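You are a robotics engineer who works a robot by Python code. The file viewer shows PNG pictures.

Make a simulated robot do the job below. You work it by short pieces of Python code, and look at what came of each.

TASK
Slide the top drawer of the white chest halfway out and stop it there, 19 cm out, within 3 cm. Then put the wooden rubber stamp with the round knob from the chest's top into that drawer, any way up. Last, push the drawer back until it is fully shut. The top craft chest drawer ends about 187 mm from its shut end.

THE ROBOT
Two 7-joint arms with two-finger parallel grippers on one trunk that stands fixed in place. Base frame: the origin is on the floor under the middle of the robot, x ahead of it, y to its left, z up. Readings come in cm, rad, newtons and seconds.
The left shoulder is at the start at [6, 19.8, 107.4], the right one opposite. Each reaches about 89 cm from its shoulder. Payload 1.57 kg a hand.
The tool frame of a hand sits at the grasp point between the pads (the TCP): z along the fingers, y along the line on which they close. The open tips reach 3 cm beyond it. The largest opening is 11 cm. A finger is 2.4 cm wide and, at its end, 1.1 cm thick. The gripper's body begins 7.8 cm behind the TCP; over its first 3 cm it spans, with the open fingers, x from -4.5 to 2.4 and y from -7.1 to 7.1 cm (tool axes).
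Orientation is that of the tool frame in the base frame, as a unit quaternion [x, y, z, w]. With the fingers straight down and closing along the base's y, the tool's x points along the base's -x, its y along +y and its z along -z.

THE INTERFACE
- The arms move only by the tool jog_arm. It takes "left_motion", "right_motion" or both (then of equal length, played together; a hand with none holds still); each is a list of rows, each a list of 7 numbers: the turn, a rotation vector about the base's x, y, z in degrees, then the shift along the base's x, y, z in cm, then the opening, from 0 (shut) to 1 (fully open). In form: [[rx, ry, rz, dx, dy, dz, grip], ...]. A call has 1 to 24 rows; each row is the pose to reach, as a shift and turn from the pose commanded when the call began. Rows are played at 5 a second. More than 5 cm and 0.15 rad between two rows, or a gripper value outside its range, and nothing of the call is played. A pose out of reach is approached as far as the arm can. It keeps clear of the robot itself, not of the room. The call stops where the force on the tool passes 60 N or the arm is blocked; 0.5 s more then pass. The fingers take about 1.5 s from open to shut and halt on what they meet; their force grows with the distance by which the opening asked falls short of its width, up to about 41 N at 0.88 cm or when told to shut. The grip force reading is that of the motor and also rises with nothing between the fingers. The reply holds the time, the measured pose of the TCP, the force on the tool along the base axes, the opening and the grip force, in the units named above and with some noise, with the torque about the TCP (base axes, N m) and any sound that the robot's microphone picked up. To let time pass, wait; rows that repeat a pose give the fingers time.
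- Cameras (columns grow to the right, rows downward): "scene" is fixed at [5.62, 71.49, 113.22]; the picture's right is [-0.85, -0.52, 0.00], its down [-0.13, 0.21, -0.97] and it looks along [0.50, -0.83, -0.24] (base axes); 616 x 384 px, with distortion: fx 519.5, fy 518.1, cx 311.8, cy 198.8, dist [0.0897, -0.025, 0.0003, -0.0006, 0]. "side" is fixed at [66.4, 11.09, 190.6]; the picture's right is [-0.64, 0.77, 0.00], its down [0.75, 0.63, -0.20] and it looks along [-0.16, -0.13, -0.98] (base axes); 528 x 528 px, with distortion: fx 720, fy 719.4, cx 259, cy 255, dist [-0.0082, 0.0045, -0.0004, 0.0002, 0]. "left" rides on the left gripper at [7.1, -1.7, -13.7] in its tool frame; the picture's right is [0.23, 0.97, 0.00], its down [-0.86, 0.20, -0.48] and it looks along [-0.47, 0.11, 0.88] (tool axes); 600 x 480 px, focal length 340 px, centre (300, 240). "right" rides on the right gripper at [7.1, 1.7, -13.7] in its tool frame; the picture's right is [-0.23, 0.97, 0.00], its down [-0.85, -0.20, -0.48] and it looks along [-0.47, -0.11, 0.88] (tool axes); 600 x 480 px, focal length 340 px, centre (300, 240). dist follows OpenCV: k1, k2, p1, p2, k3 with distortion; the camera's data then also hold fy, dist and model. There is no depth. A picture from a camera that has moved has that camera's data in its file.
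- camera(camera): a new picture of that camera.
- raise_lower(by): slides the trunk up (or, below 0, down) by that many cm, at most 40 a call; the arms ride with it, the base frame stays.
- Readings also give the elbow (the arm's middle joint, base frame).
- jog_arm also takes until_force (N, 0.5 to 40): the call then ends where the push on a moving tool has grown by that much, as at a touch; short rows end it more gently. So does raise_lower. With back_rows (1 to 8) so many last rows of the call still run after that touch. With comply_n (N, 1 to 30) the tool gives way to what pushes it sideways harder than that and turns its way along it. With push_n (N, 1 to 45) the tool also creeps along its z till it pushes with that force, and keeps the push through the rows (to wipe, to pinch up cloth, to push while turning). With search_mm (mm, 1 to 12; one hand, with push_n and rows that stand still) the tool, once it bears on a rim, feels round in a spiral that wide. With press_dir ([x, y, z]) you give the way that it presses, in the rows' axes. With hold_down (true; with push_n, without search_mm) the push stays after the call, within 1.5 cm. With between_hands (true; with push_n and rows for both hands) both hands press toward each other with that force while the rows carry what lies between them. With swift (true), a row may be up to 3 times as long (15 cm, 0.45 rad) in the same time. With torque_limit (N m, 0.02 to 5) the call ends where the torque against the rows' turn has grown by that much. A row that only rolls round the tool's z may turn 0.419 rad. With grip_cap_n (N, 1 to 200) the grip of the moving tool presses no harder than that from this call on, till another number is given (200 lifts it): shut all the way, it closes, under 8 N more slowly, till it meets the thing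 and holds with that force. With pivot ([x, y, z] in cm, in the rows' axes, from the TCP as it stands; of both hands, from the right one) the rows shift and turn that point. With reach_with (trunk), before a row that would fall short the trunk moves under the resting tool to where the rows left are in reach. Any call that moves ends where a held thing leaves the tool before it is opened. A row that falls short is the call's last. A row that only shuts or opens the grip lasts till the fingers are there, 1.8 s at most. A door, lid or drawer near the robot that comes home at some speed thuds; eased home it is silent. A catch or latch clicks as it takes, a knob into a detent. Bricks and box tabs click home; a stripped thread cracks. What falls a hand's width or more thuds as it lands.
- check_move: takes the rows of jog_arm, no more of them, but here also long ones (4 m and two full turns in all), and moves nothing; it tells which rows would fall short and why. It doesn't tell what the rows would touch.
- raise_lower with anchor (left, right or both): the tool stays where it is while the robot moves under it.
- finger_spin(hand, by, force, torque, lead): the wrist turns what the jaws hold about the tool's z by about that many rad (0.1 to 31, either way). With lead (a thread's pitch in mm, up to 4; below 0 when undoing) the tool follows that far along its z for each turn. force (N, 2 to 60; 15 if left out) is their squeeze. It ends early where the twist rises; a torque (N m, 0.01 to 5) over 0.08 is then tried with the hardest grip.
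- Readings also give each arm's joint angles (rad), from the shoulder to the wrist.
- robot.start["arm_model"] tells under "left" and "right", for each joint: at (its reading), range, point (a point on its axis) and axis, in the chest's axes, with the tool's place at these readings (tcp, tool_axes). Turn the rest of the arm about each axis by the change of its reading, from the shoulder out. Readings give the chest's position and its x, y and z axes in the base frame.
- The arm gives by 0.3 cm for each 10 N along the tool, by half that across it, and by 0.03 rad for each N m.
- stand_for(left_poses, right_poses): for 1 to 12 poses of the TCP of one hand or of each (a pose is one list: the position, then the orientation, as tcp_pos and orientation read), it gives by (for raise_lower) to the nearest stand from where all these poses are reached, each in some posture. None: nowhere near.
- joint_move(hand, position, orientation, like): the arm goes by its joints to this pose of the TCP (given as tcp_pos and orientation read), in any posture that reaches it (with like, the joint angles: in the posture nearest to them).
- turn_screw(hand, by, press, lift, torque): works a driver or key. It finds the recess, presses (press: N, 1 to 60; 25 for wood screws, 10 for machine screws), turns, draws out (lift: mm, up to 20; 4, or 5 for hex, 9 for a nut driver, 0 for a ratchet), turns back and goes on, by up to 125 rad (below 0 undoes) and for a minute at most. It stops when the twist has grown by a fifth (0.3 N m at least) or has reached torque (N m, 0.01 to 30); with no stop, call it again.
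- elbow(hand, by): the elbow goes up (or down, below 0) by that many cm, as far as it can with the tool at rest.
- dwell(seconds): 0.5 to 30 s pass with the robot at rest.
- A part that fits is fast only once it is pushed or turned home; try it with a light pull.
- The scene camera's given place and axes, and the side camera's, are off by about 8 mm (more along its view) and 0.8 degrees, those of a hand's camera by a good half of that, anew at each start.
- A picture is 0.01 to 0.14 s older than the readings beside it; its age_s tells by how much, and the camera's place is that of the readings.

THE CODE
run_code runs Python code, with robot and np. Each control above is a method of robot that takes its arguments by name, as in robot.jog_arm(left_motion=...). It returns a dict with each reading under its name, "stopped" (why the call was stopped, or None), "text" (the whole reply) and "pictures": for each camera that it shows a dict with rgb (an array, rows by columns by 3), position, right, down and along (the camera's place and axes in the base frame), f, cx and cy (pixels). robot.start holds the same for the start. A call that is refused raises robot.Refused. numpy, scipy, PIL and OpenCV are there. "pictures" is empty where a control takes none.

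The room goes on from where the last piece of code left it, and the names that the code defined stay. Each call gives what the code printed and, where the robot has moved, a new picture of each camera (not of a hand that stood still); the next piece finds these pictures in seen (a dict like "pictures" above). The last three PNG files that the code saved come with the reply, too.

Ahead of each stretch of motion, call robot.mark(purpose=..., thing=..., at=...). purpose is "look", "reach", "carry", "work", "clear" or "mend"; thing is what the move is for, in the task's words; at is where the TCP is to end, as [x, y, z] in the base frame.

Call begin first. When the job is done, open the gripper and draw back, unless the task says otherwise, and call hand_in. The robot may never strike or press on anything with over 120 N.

Request:
begin()

```text
The code runs in /workdir/runs/start0.
time_s: 0.0
left_tcp_pos: [57.6, 20.16, 103.79]
left_orientation: [0.0, 1.0, -0.001, 0.0]
left_force: [-0.8, -0.5, -0.4]
left_wrist_torque: [0.0, -0.02, 0.03]
left_grip_width: 11.0
left_grasp_force: 0.1
left_joint angles: [-0.438, 0.564, -0.461, 1.304, -0.113, 1.337, 0.066]
left_elbow: [24.07, 22.06, 132.5]
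right_tcp_pos: [41.25, -20.79, 104.49]
right_orientation: [0.0, 1.0, 0.0, -0.001]
right_force: [-0.1, 0.7, 0.4]
right_wrist_torque: [0.0, 0.0, -0.01]
right_grip_width: 11.01
right_grasp_force: 0.0
right_joint angles: [0.044, -0.002, 0.225, 1.99, -0.365, 1.239, 0.314]
right_elbow: [9.35, -29.88, 136.59]
trunk travel left (down, up): [-52.2, 6.8]
chest position: [0.09, 0.06, 107.27]
chest axes: [[1.0, 0.0, -0.0016], [0.0, 1.0, 0.0002], [0.0016, -0.0002, 1.0]]
at 0 s; pictures: scene, right, left, side
```

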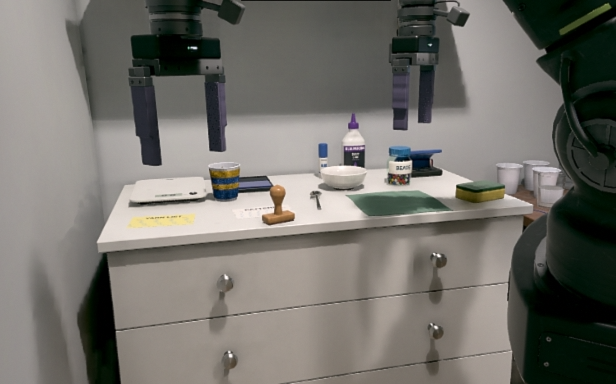

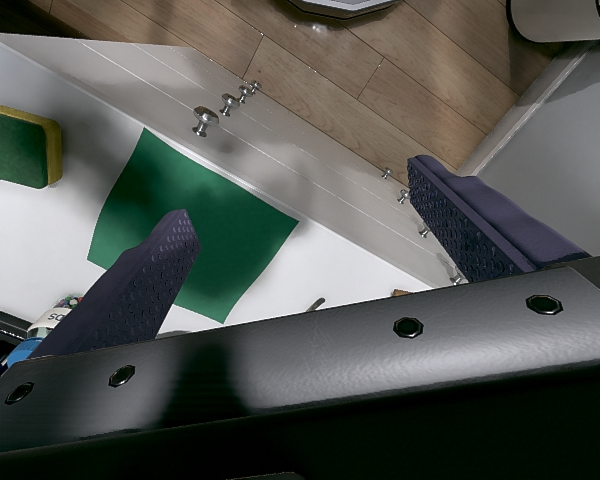

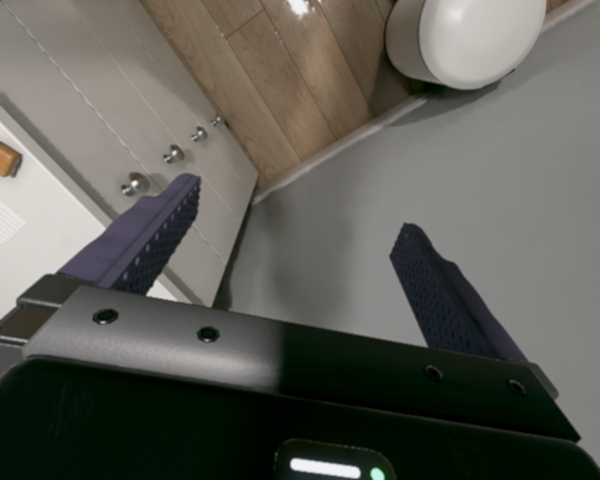

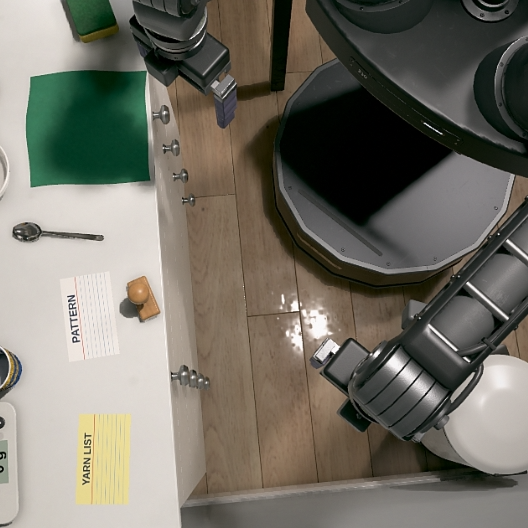

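```python
import numpy as np, cv2, os
from PIL import Image
st=robot.start
print(st.keys())
for k,p in st['pictures'].items():
    print(k,{a:(b if a!='rgb' else b.shape) for a,b in p.items()})
    Image.fromarray(p['rgb']).save(f'/workdir/runs/start0/s_{k}.png')
print(st['arm_model'])
def crop(pic,box,scale,name):
    im=Image.fromarray(pic['rgb']).crop(box)
    im=im.resize((im.width*scale,im.height*scale),Image.BICUBIC); im.save(name)
P0=st['pictures']
crop(P0['scene'],(0,0,616,384),3,'a.png')
crop(P0['side'],(0,0,528,528),3,'b.png')
```

```text
dict_keys(['stopped', 'text', 'time_s', 'left_tcp_pos', 'left_orientation', 'left_force', 'left_wrist_torque', 'left_grip_width', 'left_grasp_force', 'left_joint angles', 'left_elbow', 'right_tcp_pos', 'right_orientation', 'right_force', 'right_wrist_torque', 'right_grip_width', 'right_grasp_force', 'right_joint angles', 'right_elbow', 'trunk travel left (down, up)', 'chest position', 'chest axes', 'pictures', 'arm_model'])
scene {'position': array([  5.62,  71.49, 113.22]), 'right': array([-0.8539, -0.5204,  0.    ]), 'down': array([-0.1269,  0.2082, -0.9698]), 'along': array([ 0.5047, -0.8282, -0.2438]), 'f': 519.5, 'cx': 311.8, 'cy': 198.8, 'fy': 518.1, 'dist': array([ 0.0897, -0.025 ,  0.0003, -0.0006,  0.    ]), 'model': 'radial', 'age_s': 0.029, 'rgb': (384, 616, 3)}
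right {'position': array([ 34.03, -19.39, 117.98]), 'right': array([2.264e-01, 9.741e-01, 7.000e-04]), 'down': array([ 0.8561, -0.1993,  0.4769]), 'along': array([ 0.4647, -0.1074, -0.8789]), 'f': 339.6, 'cx': 300.0, 'cy': 240.0, 'age_s': 0.028, 'rgb': (480, 600, 3)}
left {'position': array([ 50.54,  18.14, 117.45]), 'right': array([-2.266e-01,  9.740e-01,  8.000e-04]), 'down': array([0.8555, 0.1987, 0.4781]), 'along': array([ 0.4655,  0.1091, -0.8783]), 'f': 339.6, 'cx': 300.0, 'cy': 240.0, 'age_s': 0.048, 'rgb': (480, 600, 3)}
side {'position': array([ 66.4 ,  11.09, 190.6 ]), 'right': array([-0.6409,  0.7676,  0.    ]), 'down': array([ 0.7516,  0.6275, -0.2033]), 'along': array([-0.1561, -0.1303, -0.9791]), 'f': 720.0, 'cx': 259.0, 'cy': 255.0, 'fy': 719.4, 'dist': array([-0.0082,  0.0045, -0.0004,  0.0002,  0.    ]), 'model': 'radial', 'age_s': 0.021, 'rgb': (528, 528, 3)}
{'left': {'at': [-0.43808, 0.56444, -0.46094, 1.30394, -0.11275, 1.33605, 0.06615], 'range': [[-2.25147, 2.25147], [-1.46608, 2.05949], [-2.56563, 2.56563], [0.03491, 2.56563], [-2.86234, 2.86234], [-1.41372, 1.41372], [-3.00197, 3.00197]], 'point': [[5.85, 14.36, -15.03], [5.83, 19.86, 0.03], [10.29, 20.57, 8.09], [23.86, 21.91, 25.17], [35.12, 21.57, 26.2], [57.24, 20.1, 20.96], [57.26, 20.1, 13.96]], 'axis': [[-0.0015, 0.3431, 0.9393], [0.4247, 0.8506, -0.31], [-0.4831, -0.0767, -0.8722], [0.0398, 0.9932, -0.1093], [-0.9711, 0.0642, 0.2299], [0.066, 0.9978, 0.0001], [-0.0028, 0.0001, 1.0]], 'slides': [False, False, False, False, False, False, False], 'tcp': [57.31, 20.1, -3.34], 'tool_axes': [[-1.0, -0.0001, -0.0028], [-0.0001, 1.0, -0.0001], [0.0028, -0.0001, -1.0]]}, 'right': {'at': [0.04433, -0.00209, 0.22462, 1.9902, -0.36425, 1.23971, 0.31468], 'range': [[-2.25147, 2.25147], [-1.46608, 2.05949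], [-2.56563, 2.56563], [0.03491, 2.56563], [-2.86234, 2.86234], [-1.41372, 1.41372], [-3.00197, 3.00197]], 'point': [[5.85, -14.33, -15.02], [5.83, -19.82, 0.04], [5.79, -22.99, 8.72], [9.26, -29.77, 29.21], [20.34, -27.52, 28.93], [40.84, -20.85, 21.57], [40.86, -20.85, 14.57]], 'axis': [[0.0015, 0.3427, -0.9394], [0.0438, 0.9385, 0.3425], [-0.0037, -0.3426, 0.9395], [-0.1798, 0.9244, 0.3364], [0.8999, 0.2927, -0.3232], [-0.3095, 0.9509, -0.0007], [0.0021, -0.0001, -1.0]], 'slides': [False, False, False, False, False, False, False], 'tcp': [40.89, -20.85, -2.73], 'tool_axes': [[-1.0, 0.0, -0.0021], [0.0, 1.0, -0.0001], [0.0021, -0.0001, -1.0]]}}
at 0 s; pictures: s_side.png, a.png, b.png
```

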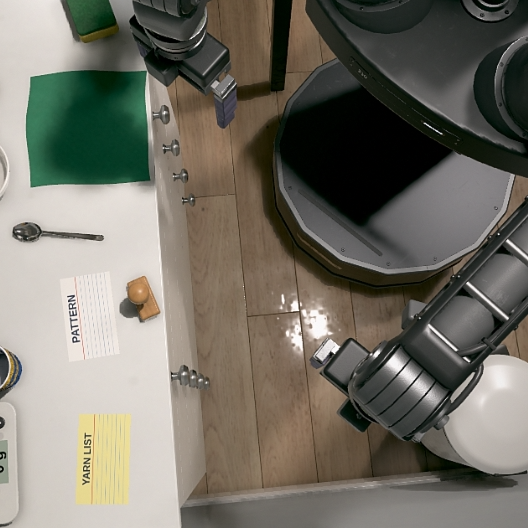

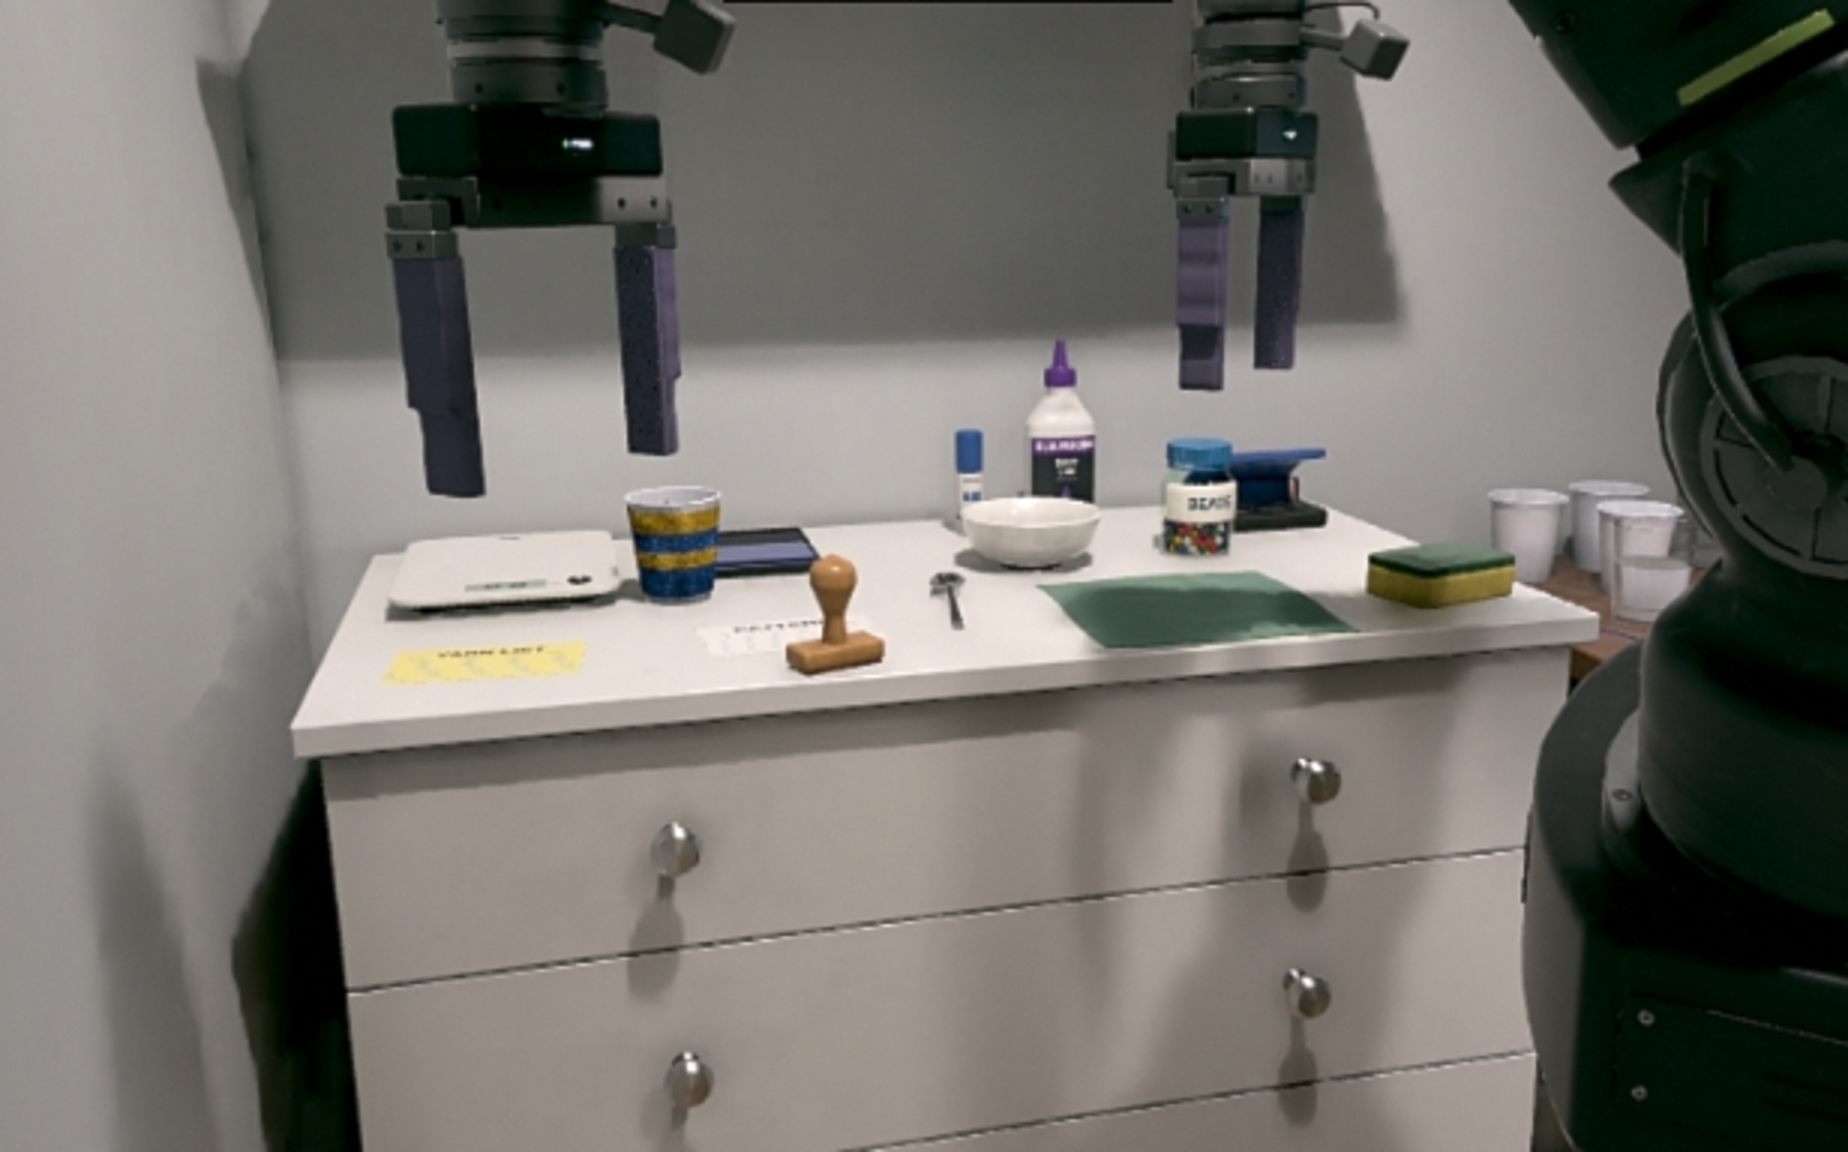

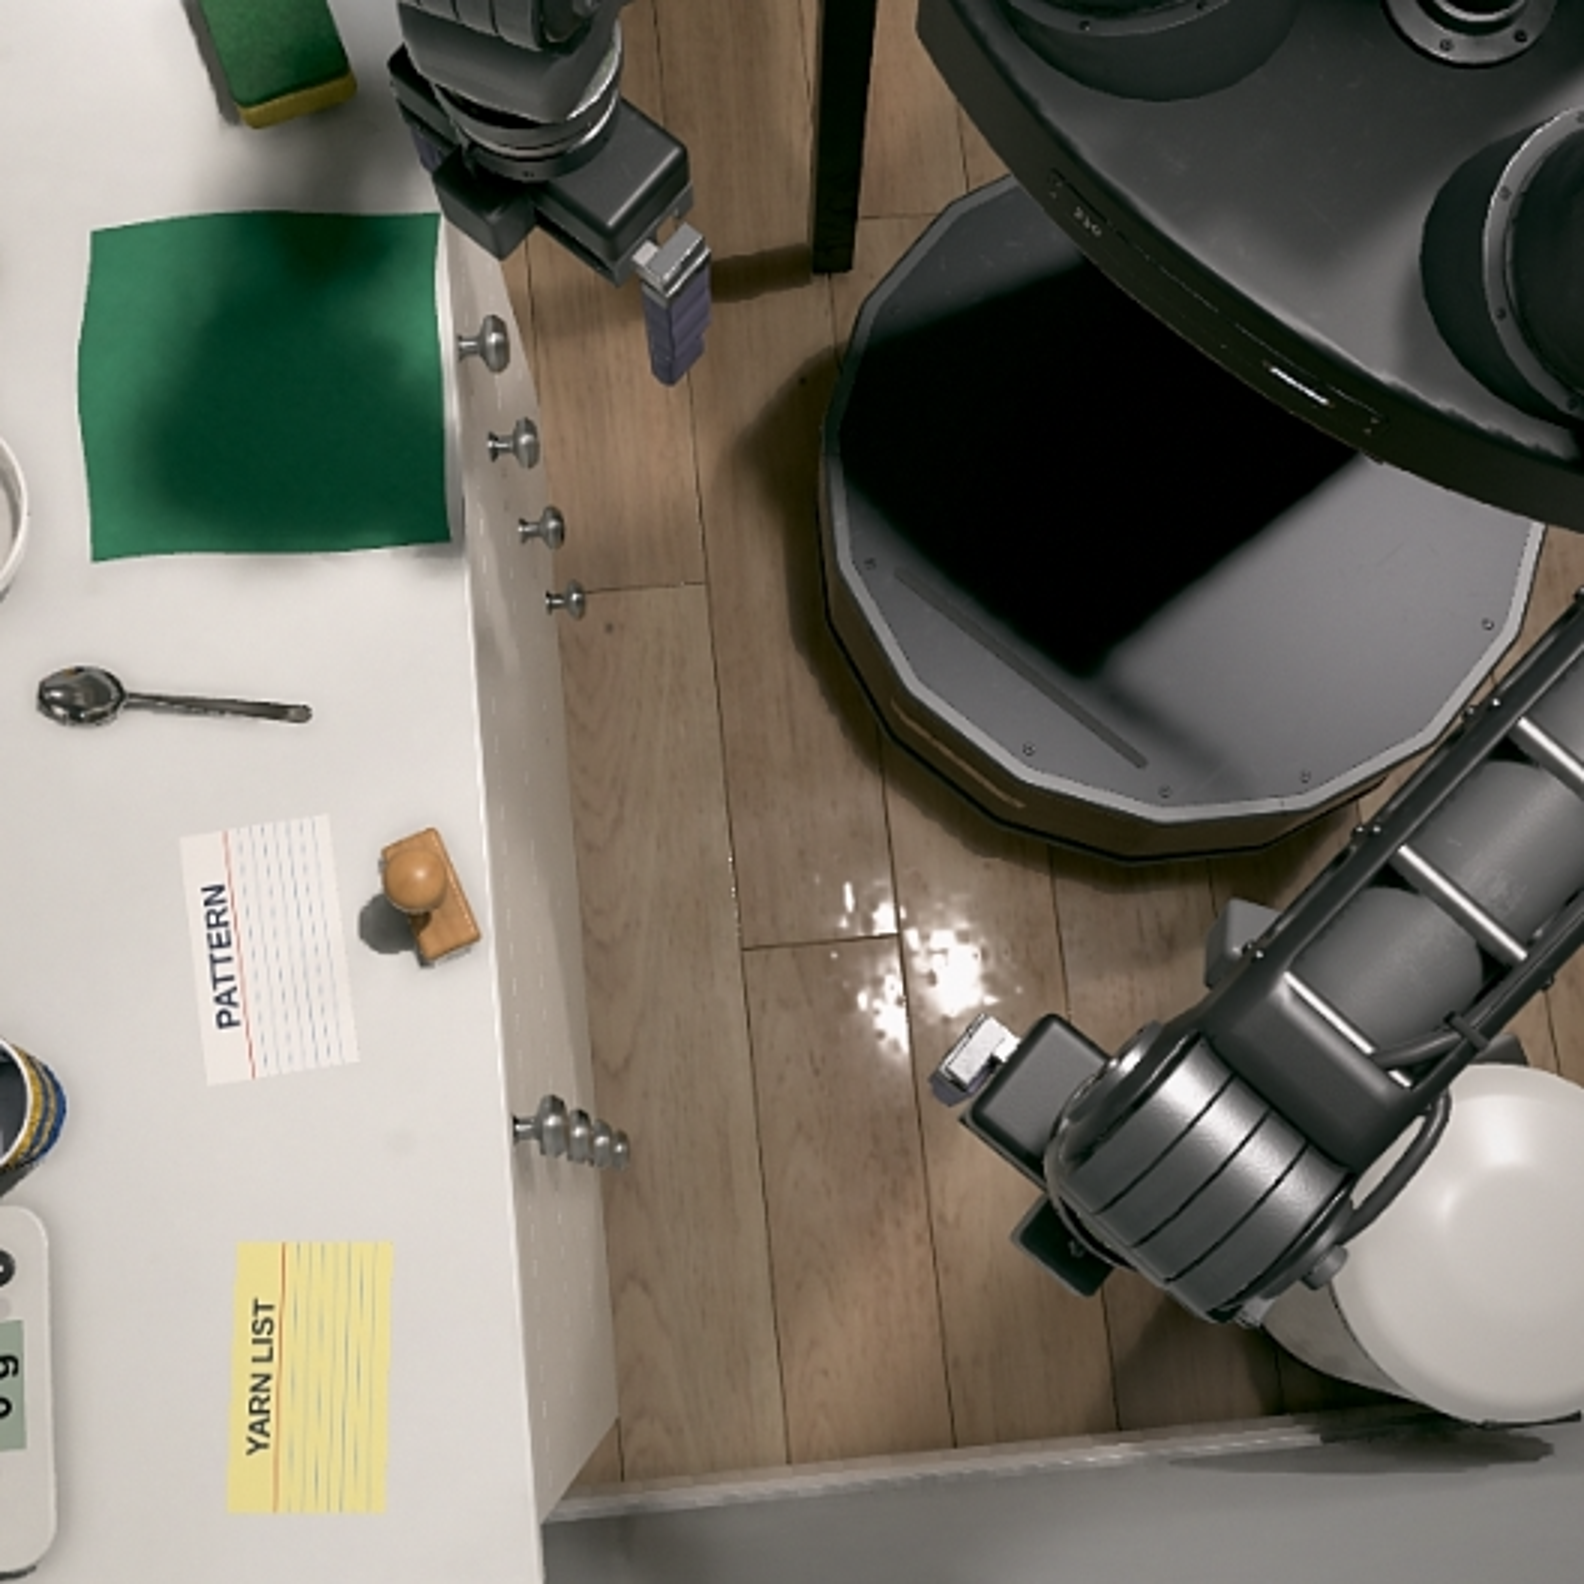

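```python
from PIL import ImageDraw
def ray(p,u,v):
    fx=p['f']; fy=p.get('fy',fx)
    if 'dist' in p:
        K=np.array([[fx,0,p['cx']],[0,fy,p['cy']],[0,0,1]])
        x,y=cv2.undistortPoints(np.array([[[u,v]]],float),K,np.array(p['dist'],float))[0,0]
    else:
        x=(u-p['cx'])/fx; y=(v-p['cy'])/fy
    d=np.array(p['right'])*x+np.array(p['down'])*y+np.array(p['along'])
    return np.array(p['position'],float),d/np.linalg.norm(d)
def proj(p,X):
    X=np.asarray(X,float)-p['position']
    z=X@p['along']; x=X@p['right']/z; y=X@p['down']/z
    fx=p['f']; fy=p.get('fy',fx)
    if 'dist' in p:
        k1,k2,p1,p2,k3=p['dist']; r2=x*x+y*y; s=1+k1*r2+k2*r2**2+k3*r2**3
        x,y=x*s+2*p1*x*y+p2*(r2+2*x*x), y*s+p1*(r2+2*y*y)+2*p2*x*y
    return np.array([fx*x+p['cx'],fy*y+p['cy']]).T
def tri(obs):
    A=np.zeros((3,3));b=np.zeros(3)
    for p,u,v in obs:
        o,d=ray(p,u,v);M=np.eye(3)-np.outer(d,d);A+=M;b+=M@o
    X=np.linalg.solve(A,b)
    res=[]
    for p,u,v in obs:
        o,d=ray(p,u,v);res.append(round(float(np.linalg.norm(np.cross(X-o,d))),2))
    return X.round(2),res
def onz(p,u,v,z):
    o,d=ray(p,u,v);return o+d*(z-o[2])/d[2]
def gcrop(pic,box,scale,step=10):
    im=Image.fromarray(pic['rgb']).crop(box)
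    im=im.resize((im.width*scale,im.height*scale),Image.BICUBIC)
    d=ImageDraw.Draw(im)
    for x in range((box[0]//step+1)*step,box[2],step):
        X=(x-box[0]+.5)*scale; d.line([(X,0),(X,8)],fill=(255,0,0)); d.text((X+2,8),str(x),fill=(255,0,0))
        for y in range((box[1]//step+1)*step,box[3],step):
            Y=(y-box[1]+.5)*scale; d.ellipse([X-1,Y-1,X+1,Y+1],fill=(255,0,0))
    for y in range((box[1]//step+1)*step,box[3],step):
        Y=(y-box[1]+.5)*scale; d.line([(0,Y),(8,Y)],fill=(255,0,0)); d.text((10,Y-5),str(y),fill=(255,0,0))
    return im
def sheet(ims,name,cols=3):
    w=max(i.width for i in ims);h=max(i.height for i in ims)
    rows=(len(ims)+cols-1)//cols
    S=Image.new('RGB',(w*cols,h*rows))
    for k,i in enumerate(ims): S.paste(i,((k%cols)*w,(k//cols)*h))
    S.save(name)
def around(pic,u,v,r=25,s=10): return gcrop(pic,(int(u-r),int(v-r),int(u+r),int(v+r)),s)
sheet([around(P0['scene'],225,284),around(P0['side'],183,376),around(P0['left'],135,184),
       around(P0['scene'],438,260),around(P0['side'],162,114),around(P0['right'],204,120)],'a.png')
sheet([around(P0['scene'],278,205,30,10),around(P0['side'],142,298,30,10),around(P0['left'],30,160,30,10),around(P0['right'],455,275,30,10)],'b.png',2)
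```

```text
at 0 s; pictures: a.png, b.png
```

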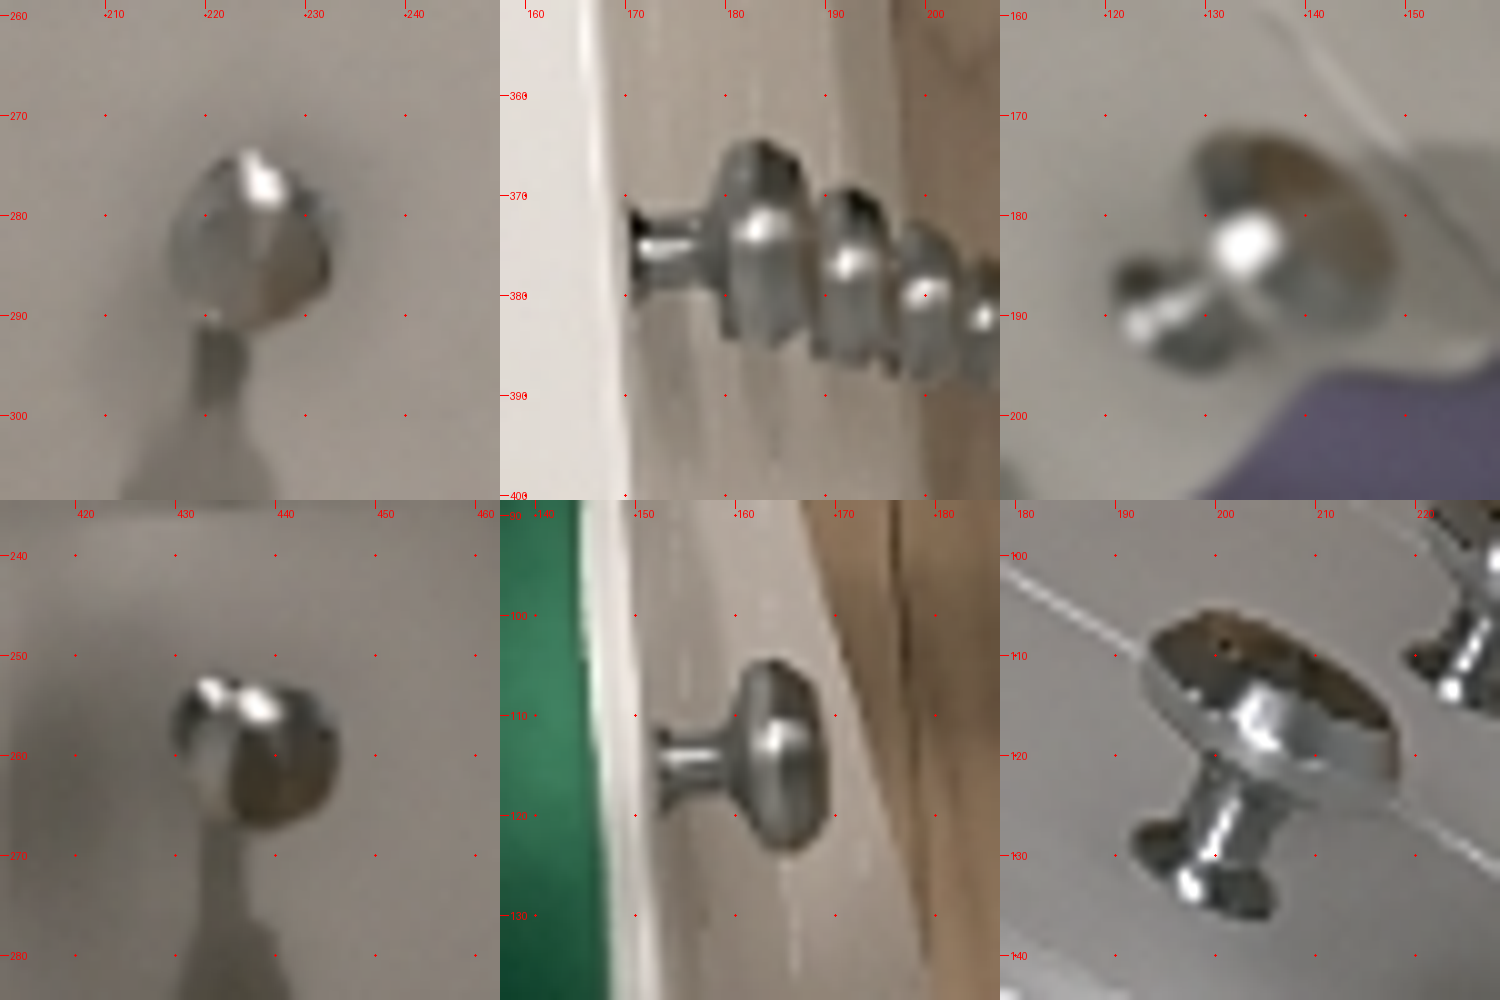

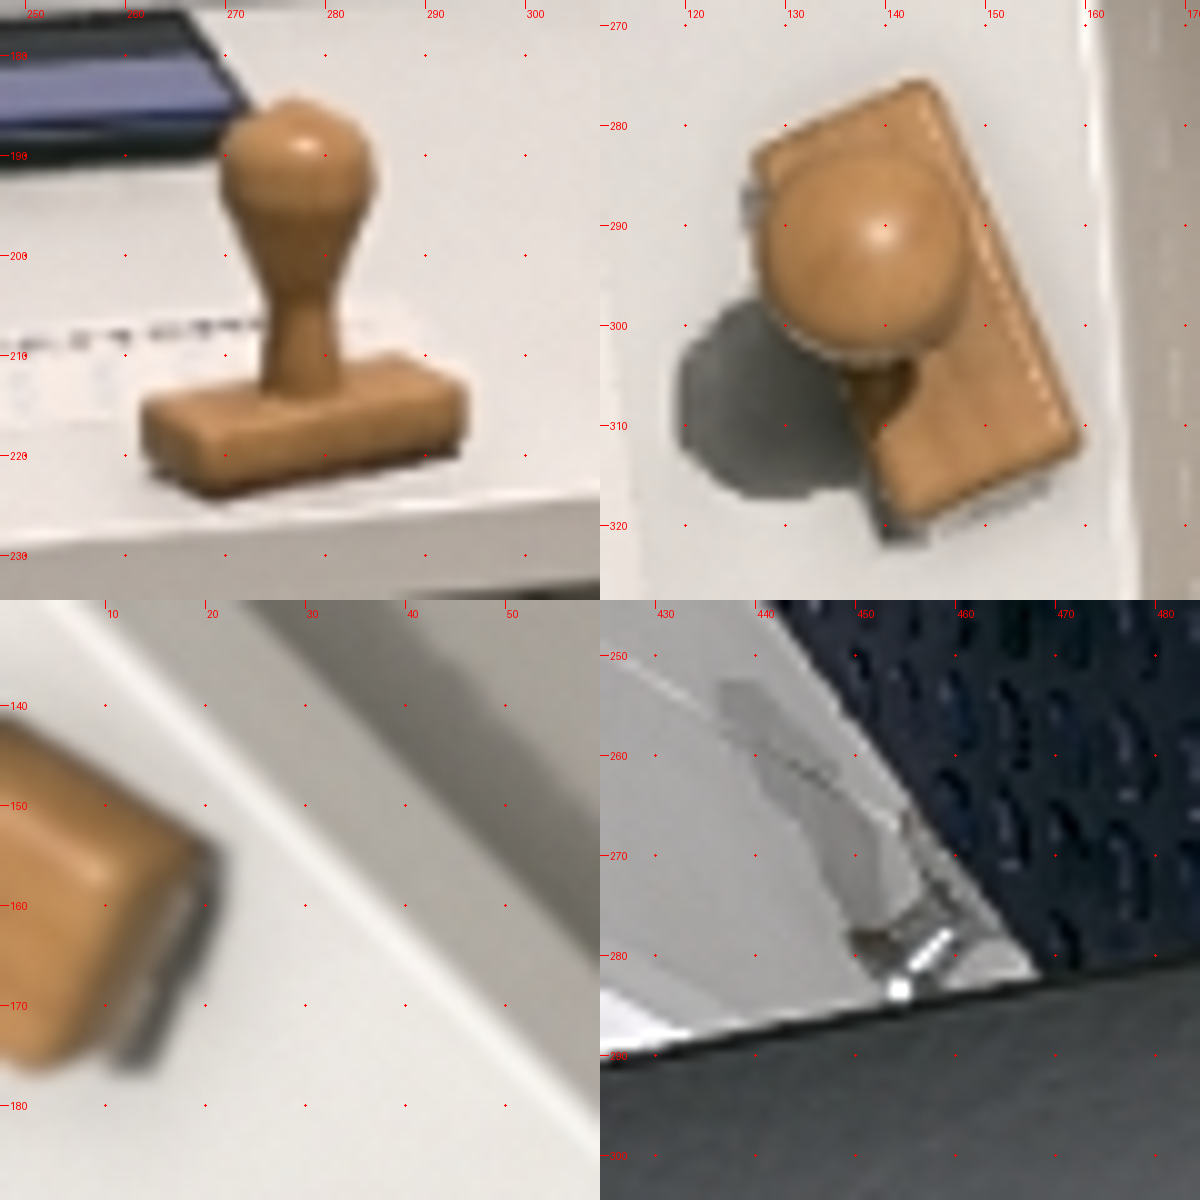

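```python
S,D,L,R=P0['scene'],P0['side'],P0['left'],P0['right']
print('knobL',tri([(S,225,283),(D,183.6,374.8)]),tri([(S,225,283),(D,183.6,374.8),(L,138.7,181.7)]))
print('knobR',tri([(S,439,260),(D,164.6,114)]),tri([(S,439,260),(D,164.6,114),(R,205.5,115.5)]))
print('stamp ball',tri([(S,277.2,192),(D,137.7,292.5)]))
print('stamp corner',tri([(S,268.5,217.5),(D,158,311.5),(L,9.5,157)]))
sheet([around(S,229,360),around(S,436,331),around(D,174,148),around(D,183,176),around(D,197,381),around(D,189,201),
       around(L,174,154),around(L,199,134),around(L,218,122)],'a.png')
sheet([around(R,240,97),around(R,145,129),around(R,298,222),around(R,224,323),around(R,88,259),around(R,320,304),around(R,387,174),around(R,403,196),around(R,424,232)],'b.png')
sheet([around(S,346,196),around(S,368,215),around(S,450,210),around(S,420,191),around(D,31,77),around(D,146,71),around(D,150,180),around(D,31,186),around(S,317,202)],'c.png')
```

```text
knobL (array([70.49, -1.52, 71.82]), [0.23, 0.23]) (array([70.56, -1.06, 71.81]), [0.6, 0.31, 0.8])
knobR (array([ 38.18, -33.8 ,  72.42]), [0.67, 0.67]) (array([ 38.02, -33.14,  72.63]), [0.72, 0.85, 0.61])
stamp ball (array([ 65.28, -12.42,  88.79]), [0.26, 0.26])
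stamp corner (array([65.53, -8.91, 83.88]), [0.75, 0.26, 0.88])
at 0 s; pictures: a.png, b.png, c.png
```

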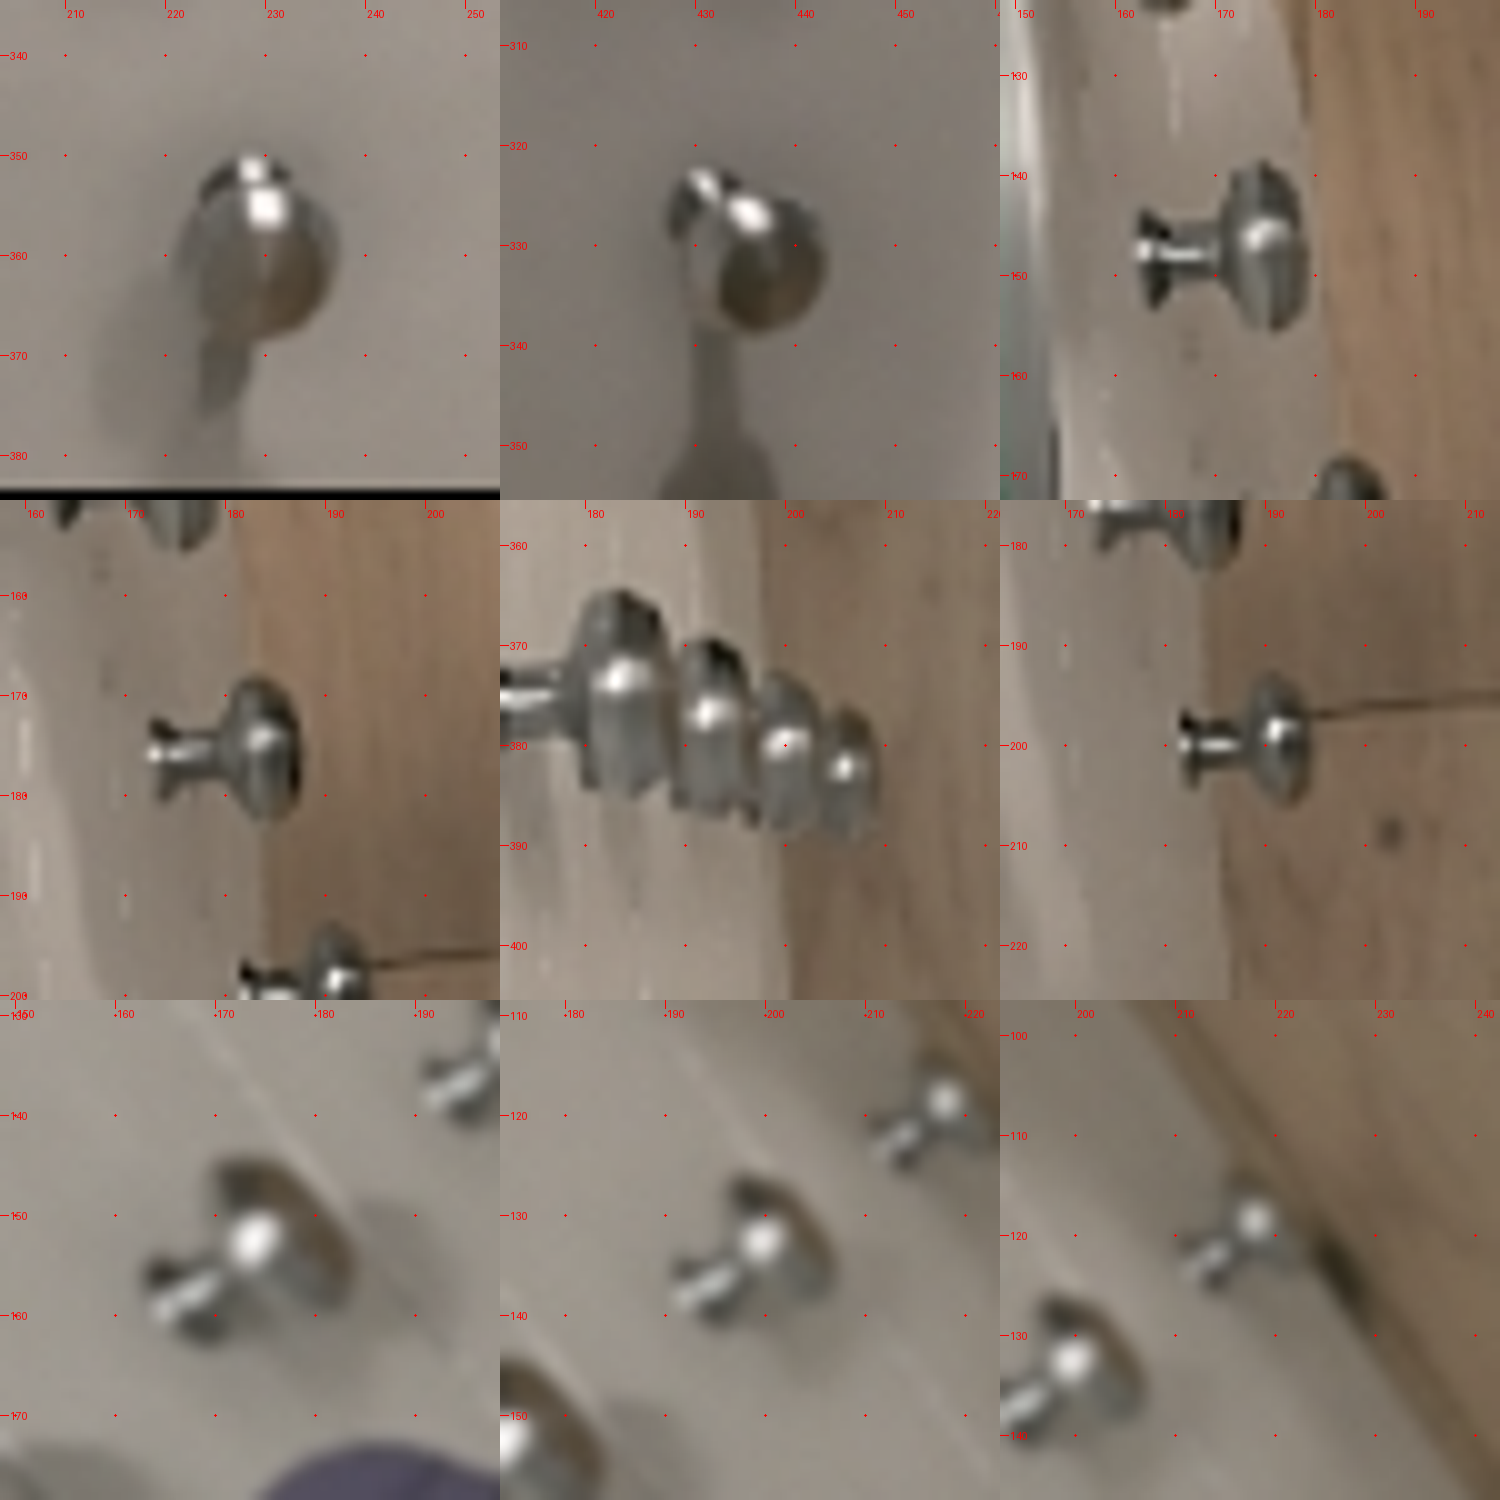

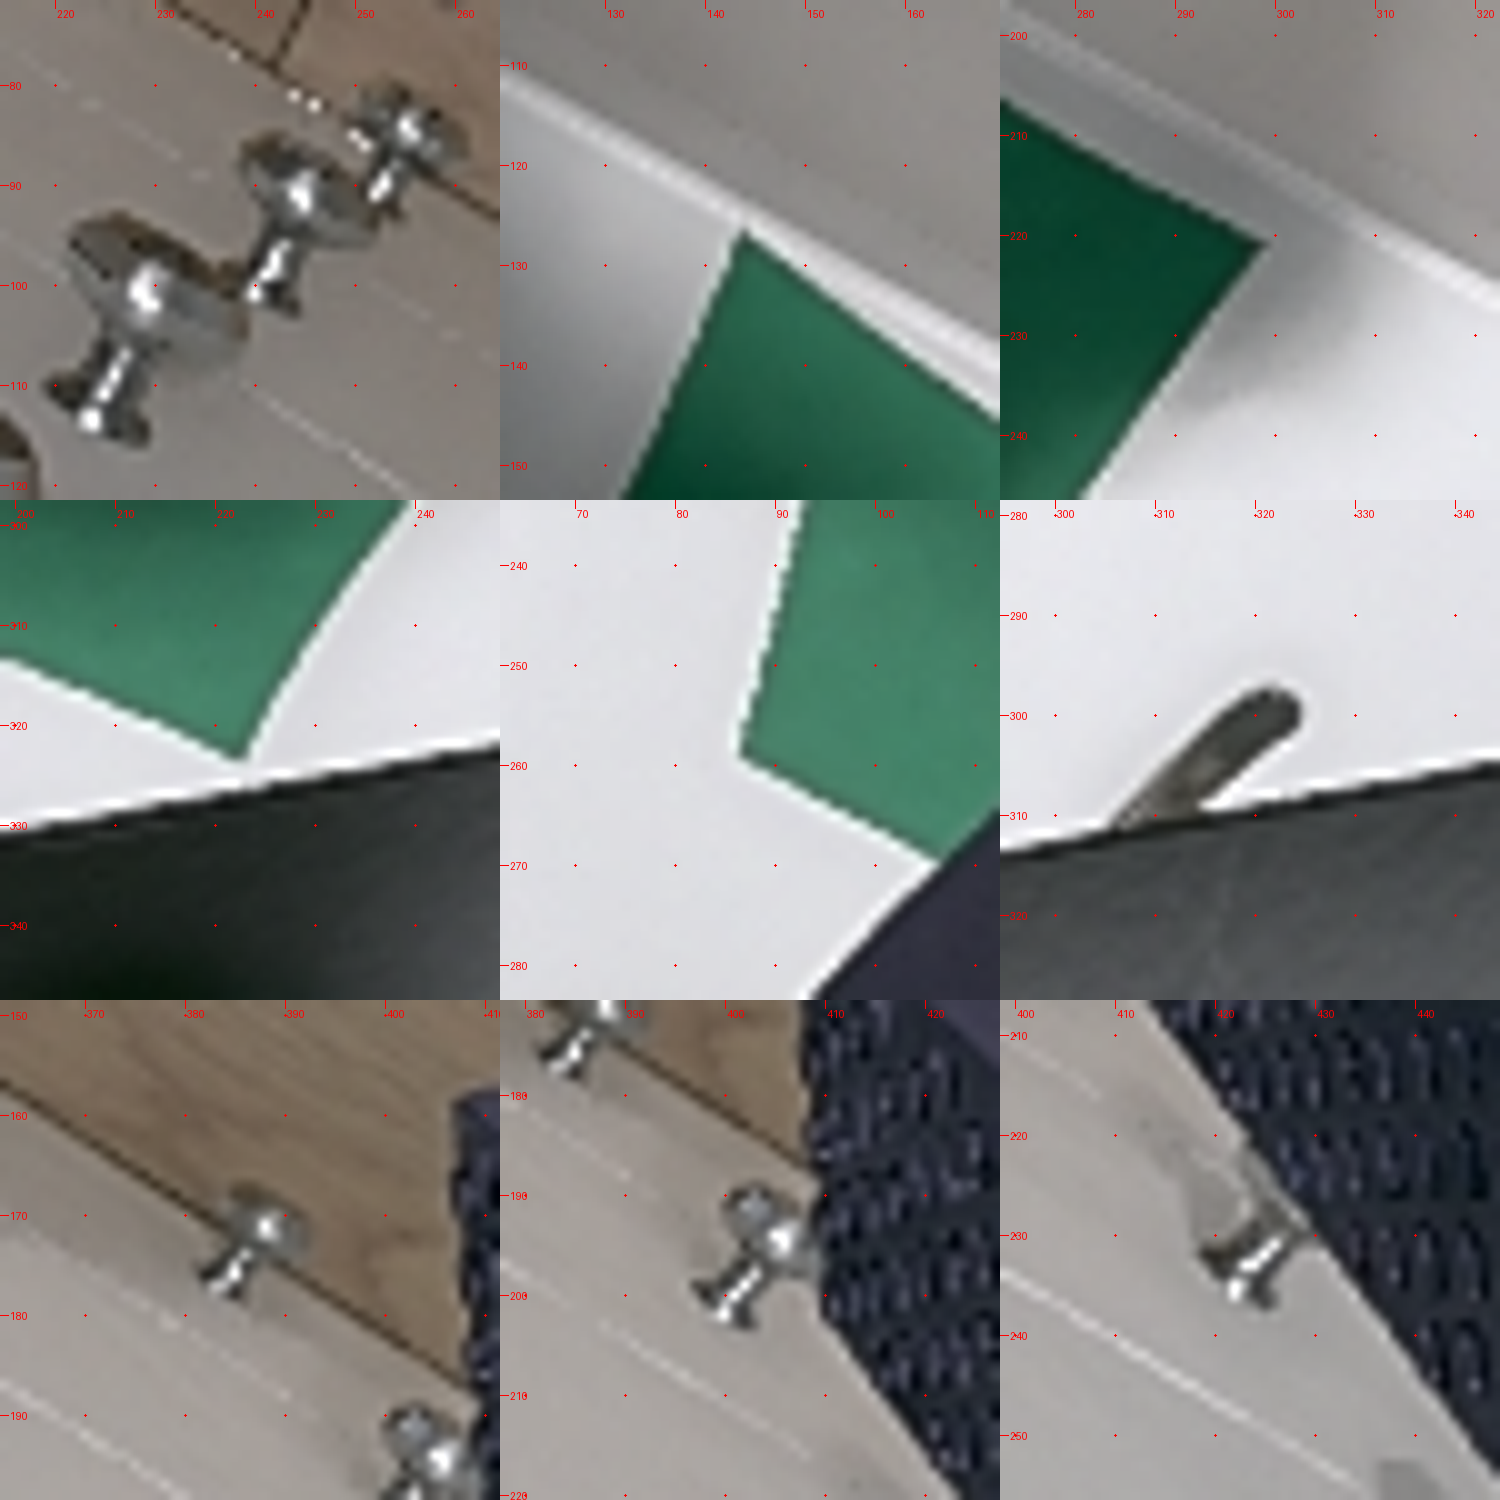

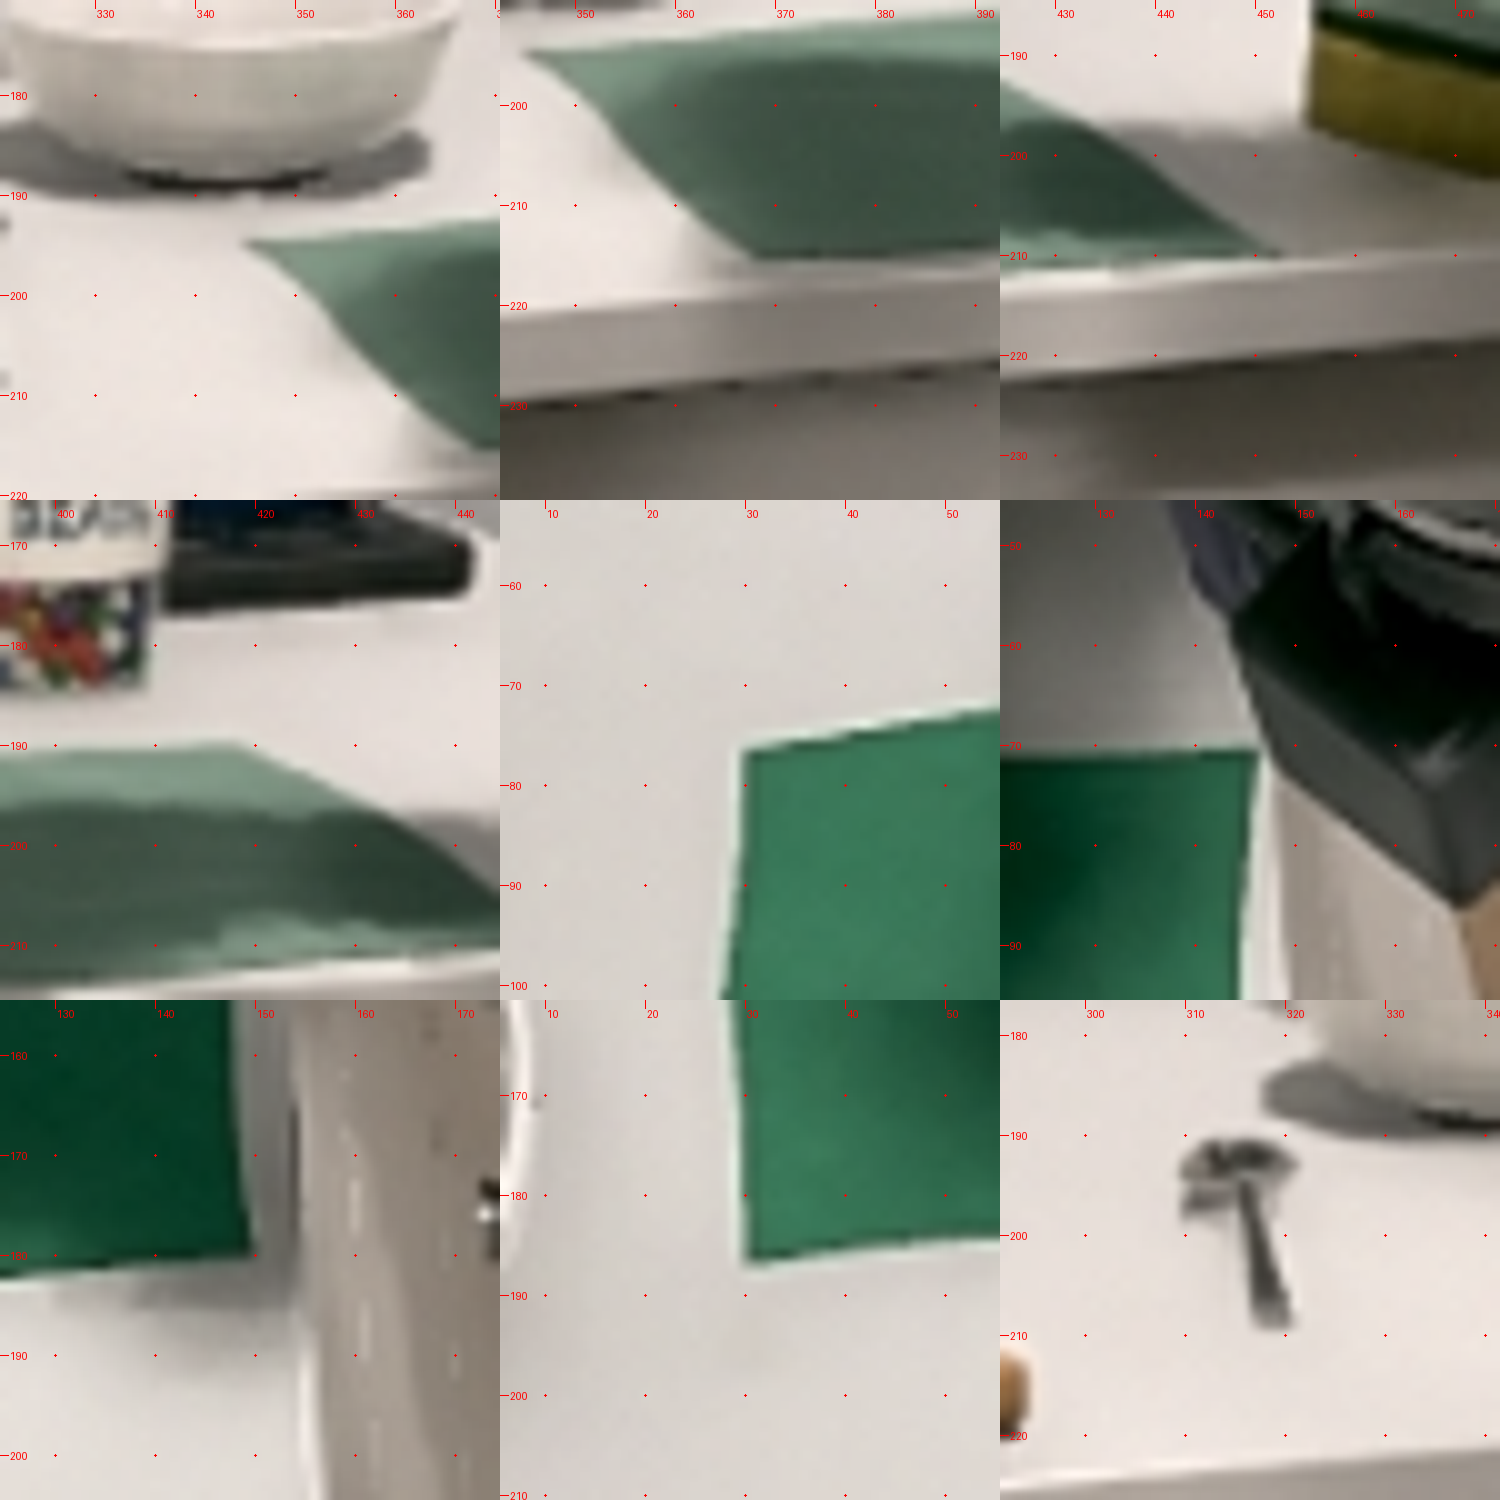

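```python
from scipy.spatial.transform import Rotation as Rot, Slerp
def tipsof(r,h):
    p=np.array(r[h+'_tcp_pos']);Rm=Rot.from_quat(r[h+'_orientation']).as_matrix();w=r[h+'_grip_width']/2
    return {(sx,sy,o):p+Rm@np.array([1.2*sx,sy*(w+1.1*o),3]) for sx in(-1,1) for sy in(-1,1) for o in(0,1)}
def over(pic,u,v,pts,r=25,s=10):
    box=(int(u-r),int(v-r),int(u+r),int(v+r));im=gcrop(pic,box,s);d=ImageDraw.Draw(im)
    for X in pts:
        a,b=proj(pic,X);x=(a-box[0]+.5)*s;y=(b-box[1]+.5)*s;d.ellipse([x-3,y-3,x+3,y+3],fill=(0,255,0))
    return im
tl=list(tipsof(st,'left').values());tr=list(tipsof(st,'right').values())
sheet([over(S,152,160,tl),over(S,217,148,tl),over(S,412,124,tr),over(D,226,118,tr),over(L,190,185,tl),over(L,405,235,tl),over(R,180,220,tr),over(R,420,168,tr),over(D,320,360,tl)],'a.png')
for k,X in tipsof(st,'left').items(): print('L',k,proj(S,X).round(1),proj(L,X).round(1),proj(D,X).round(1))
for k,X in tipsof(st,'right').items(): print('R',k,proj(S,X).round(1),proj(R,X).round(1),proj(D,X).round(1))
```

```text
L (-1, -1, 0) [204.4 154.6] [200.9 210.2] [320.8 374.9]
L (-1, -1, 1) [209.5 153.6] [179.9 205.9] [313.8 369.1]
L (-1, 1, 0) [145.1 166.2] [395.6 250.4] [391.4 433.7]
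L (-1, 1, 1) [138.2 167.6] [413.7 254.1] [398.6 439.6]
L (1, -1, 0) [216.9 156. ] [205.2 167.2] [332.9 359.8]
L (1, -1, 1) [221.9 155. ] [182.9 162.3] [326.  354.1]
L (1, 1, 0) [158.4 168.1] [411.6 212.7] [403.4 418.1]
L (1, 1, 1) [151.6 169.5] [430.7 216.9] [410.6 424. ]
R (-1, -1, 0) [410.8 129.4] [214.3 252.7] [158.8  79.8]
R (-1, -1, 1) [412.9 128.9] [195.9 256.5] [152.7  74.9]
R (-1, 1, 0) [388.4 135.5] [411.4 212. ] [221.7 129.8]
R (-1, 1, 1) [385.9 136.2] [432.5 207.7] [228.1 134.8]
R (1, -1, 0) [422.7 130.1] [198.7 214.8] [170.7  67. ]
R (1, -1, 1) [424.6 129.5] [179.3 219.1] [164.6  62.2]
R (1, 1, 0) [401.  136.4] [407.8 168.8] [233.5 116.6]
R (1, 1, 1) [398.6 137. ] [430.3 163.8] [239.9 121.6]
at 0 s; pictures: a.png
```

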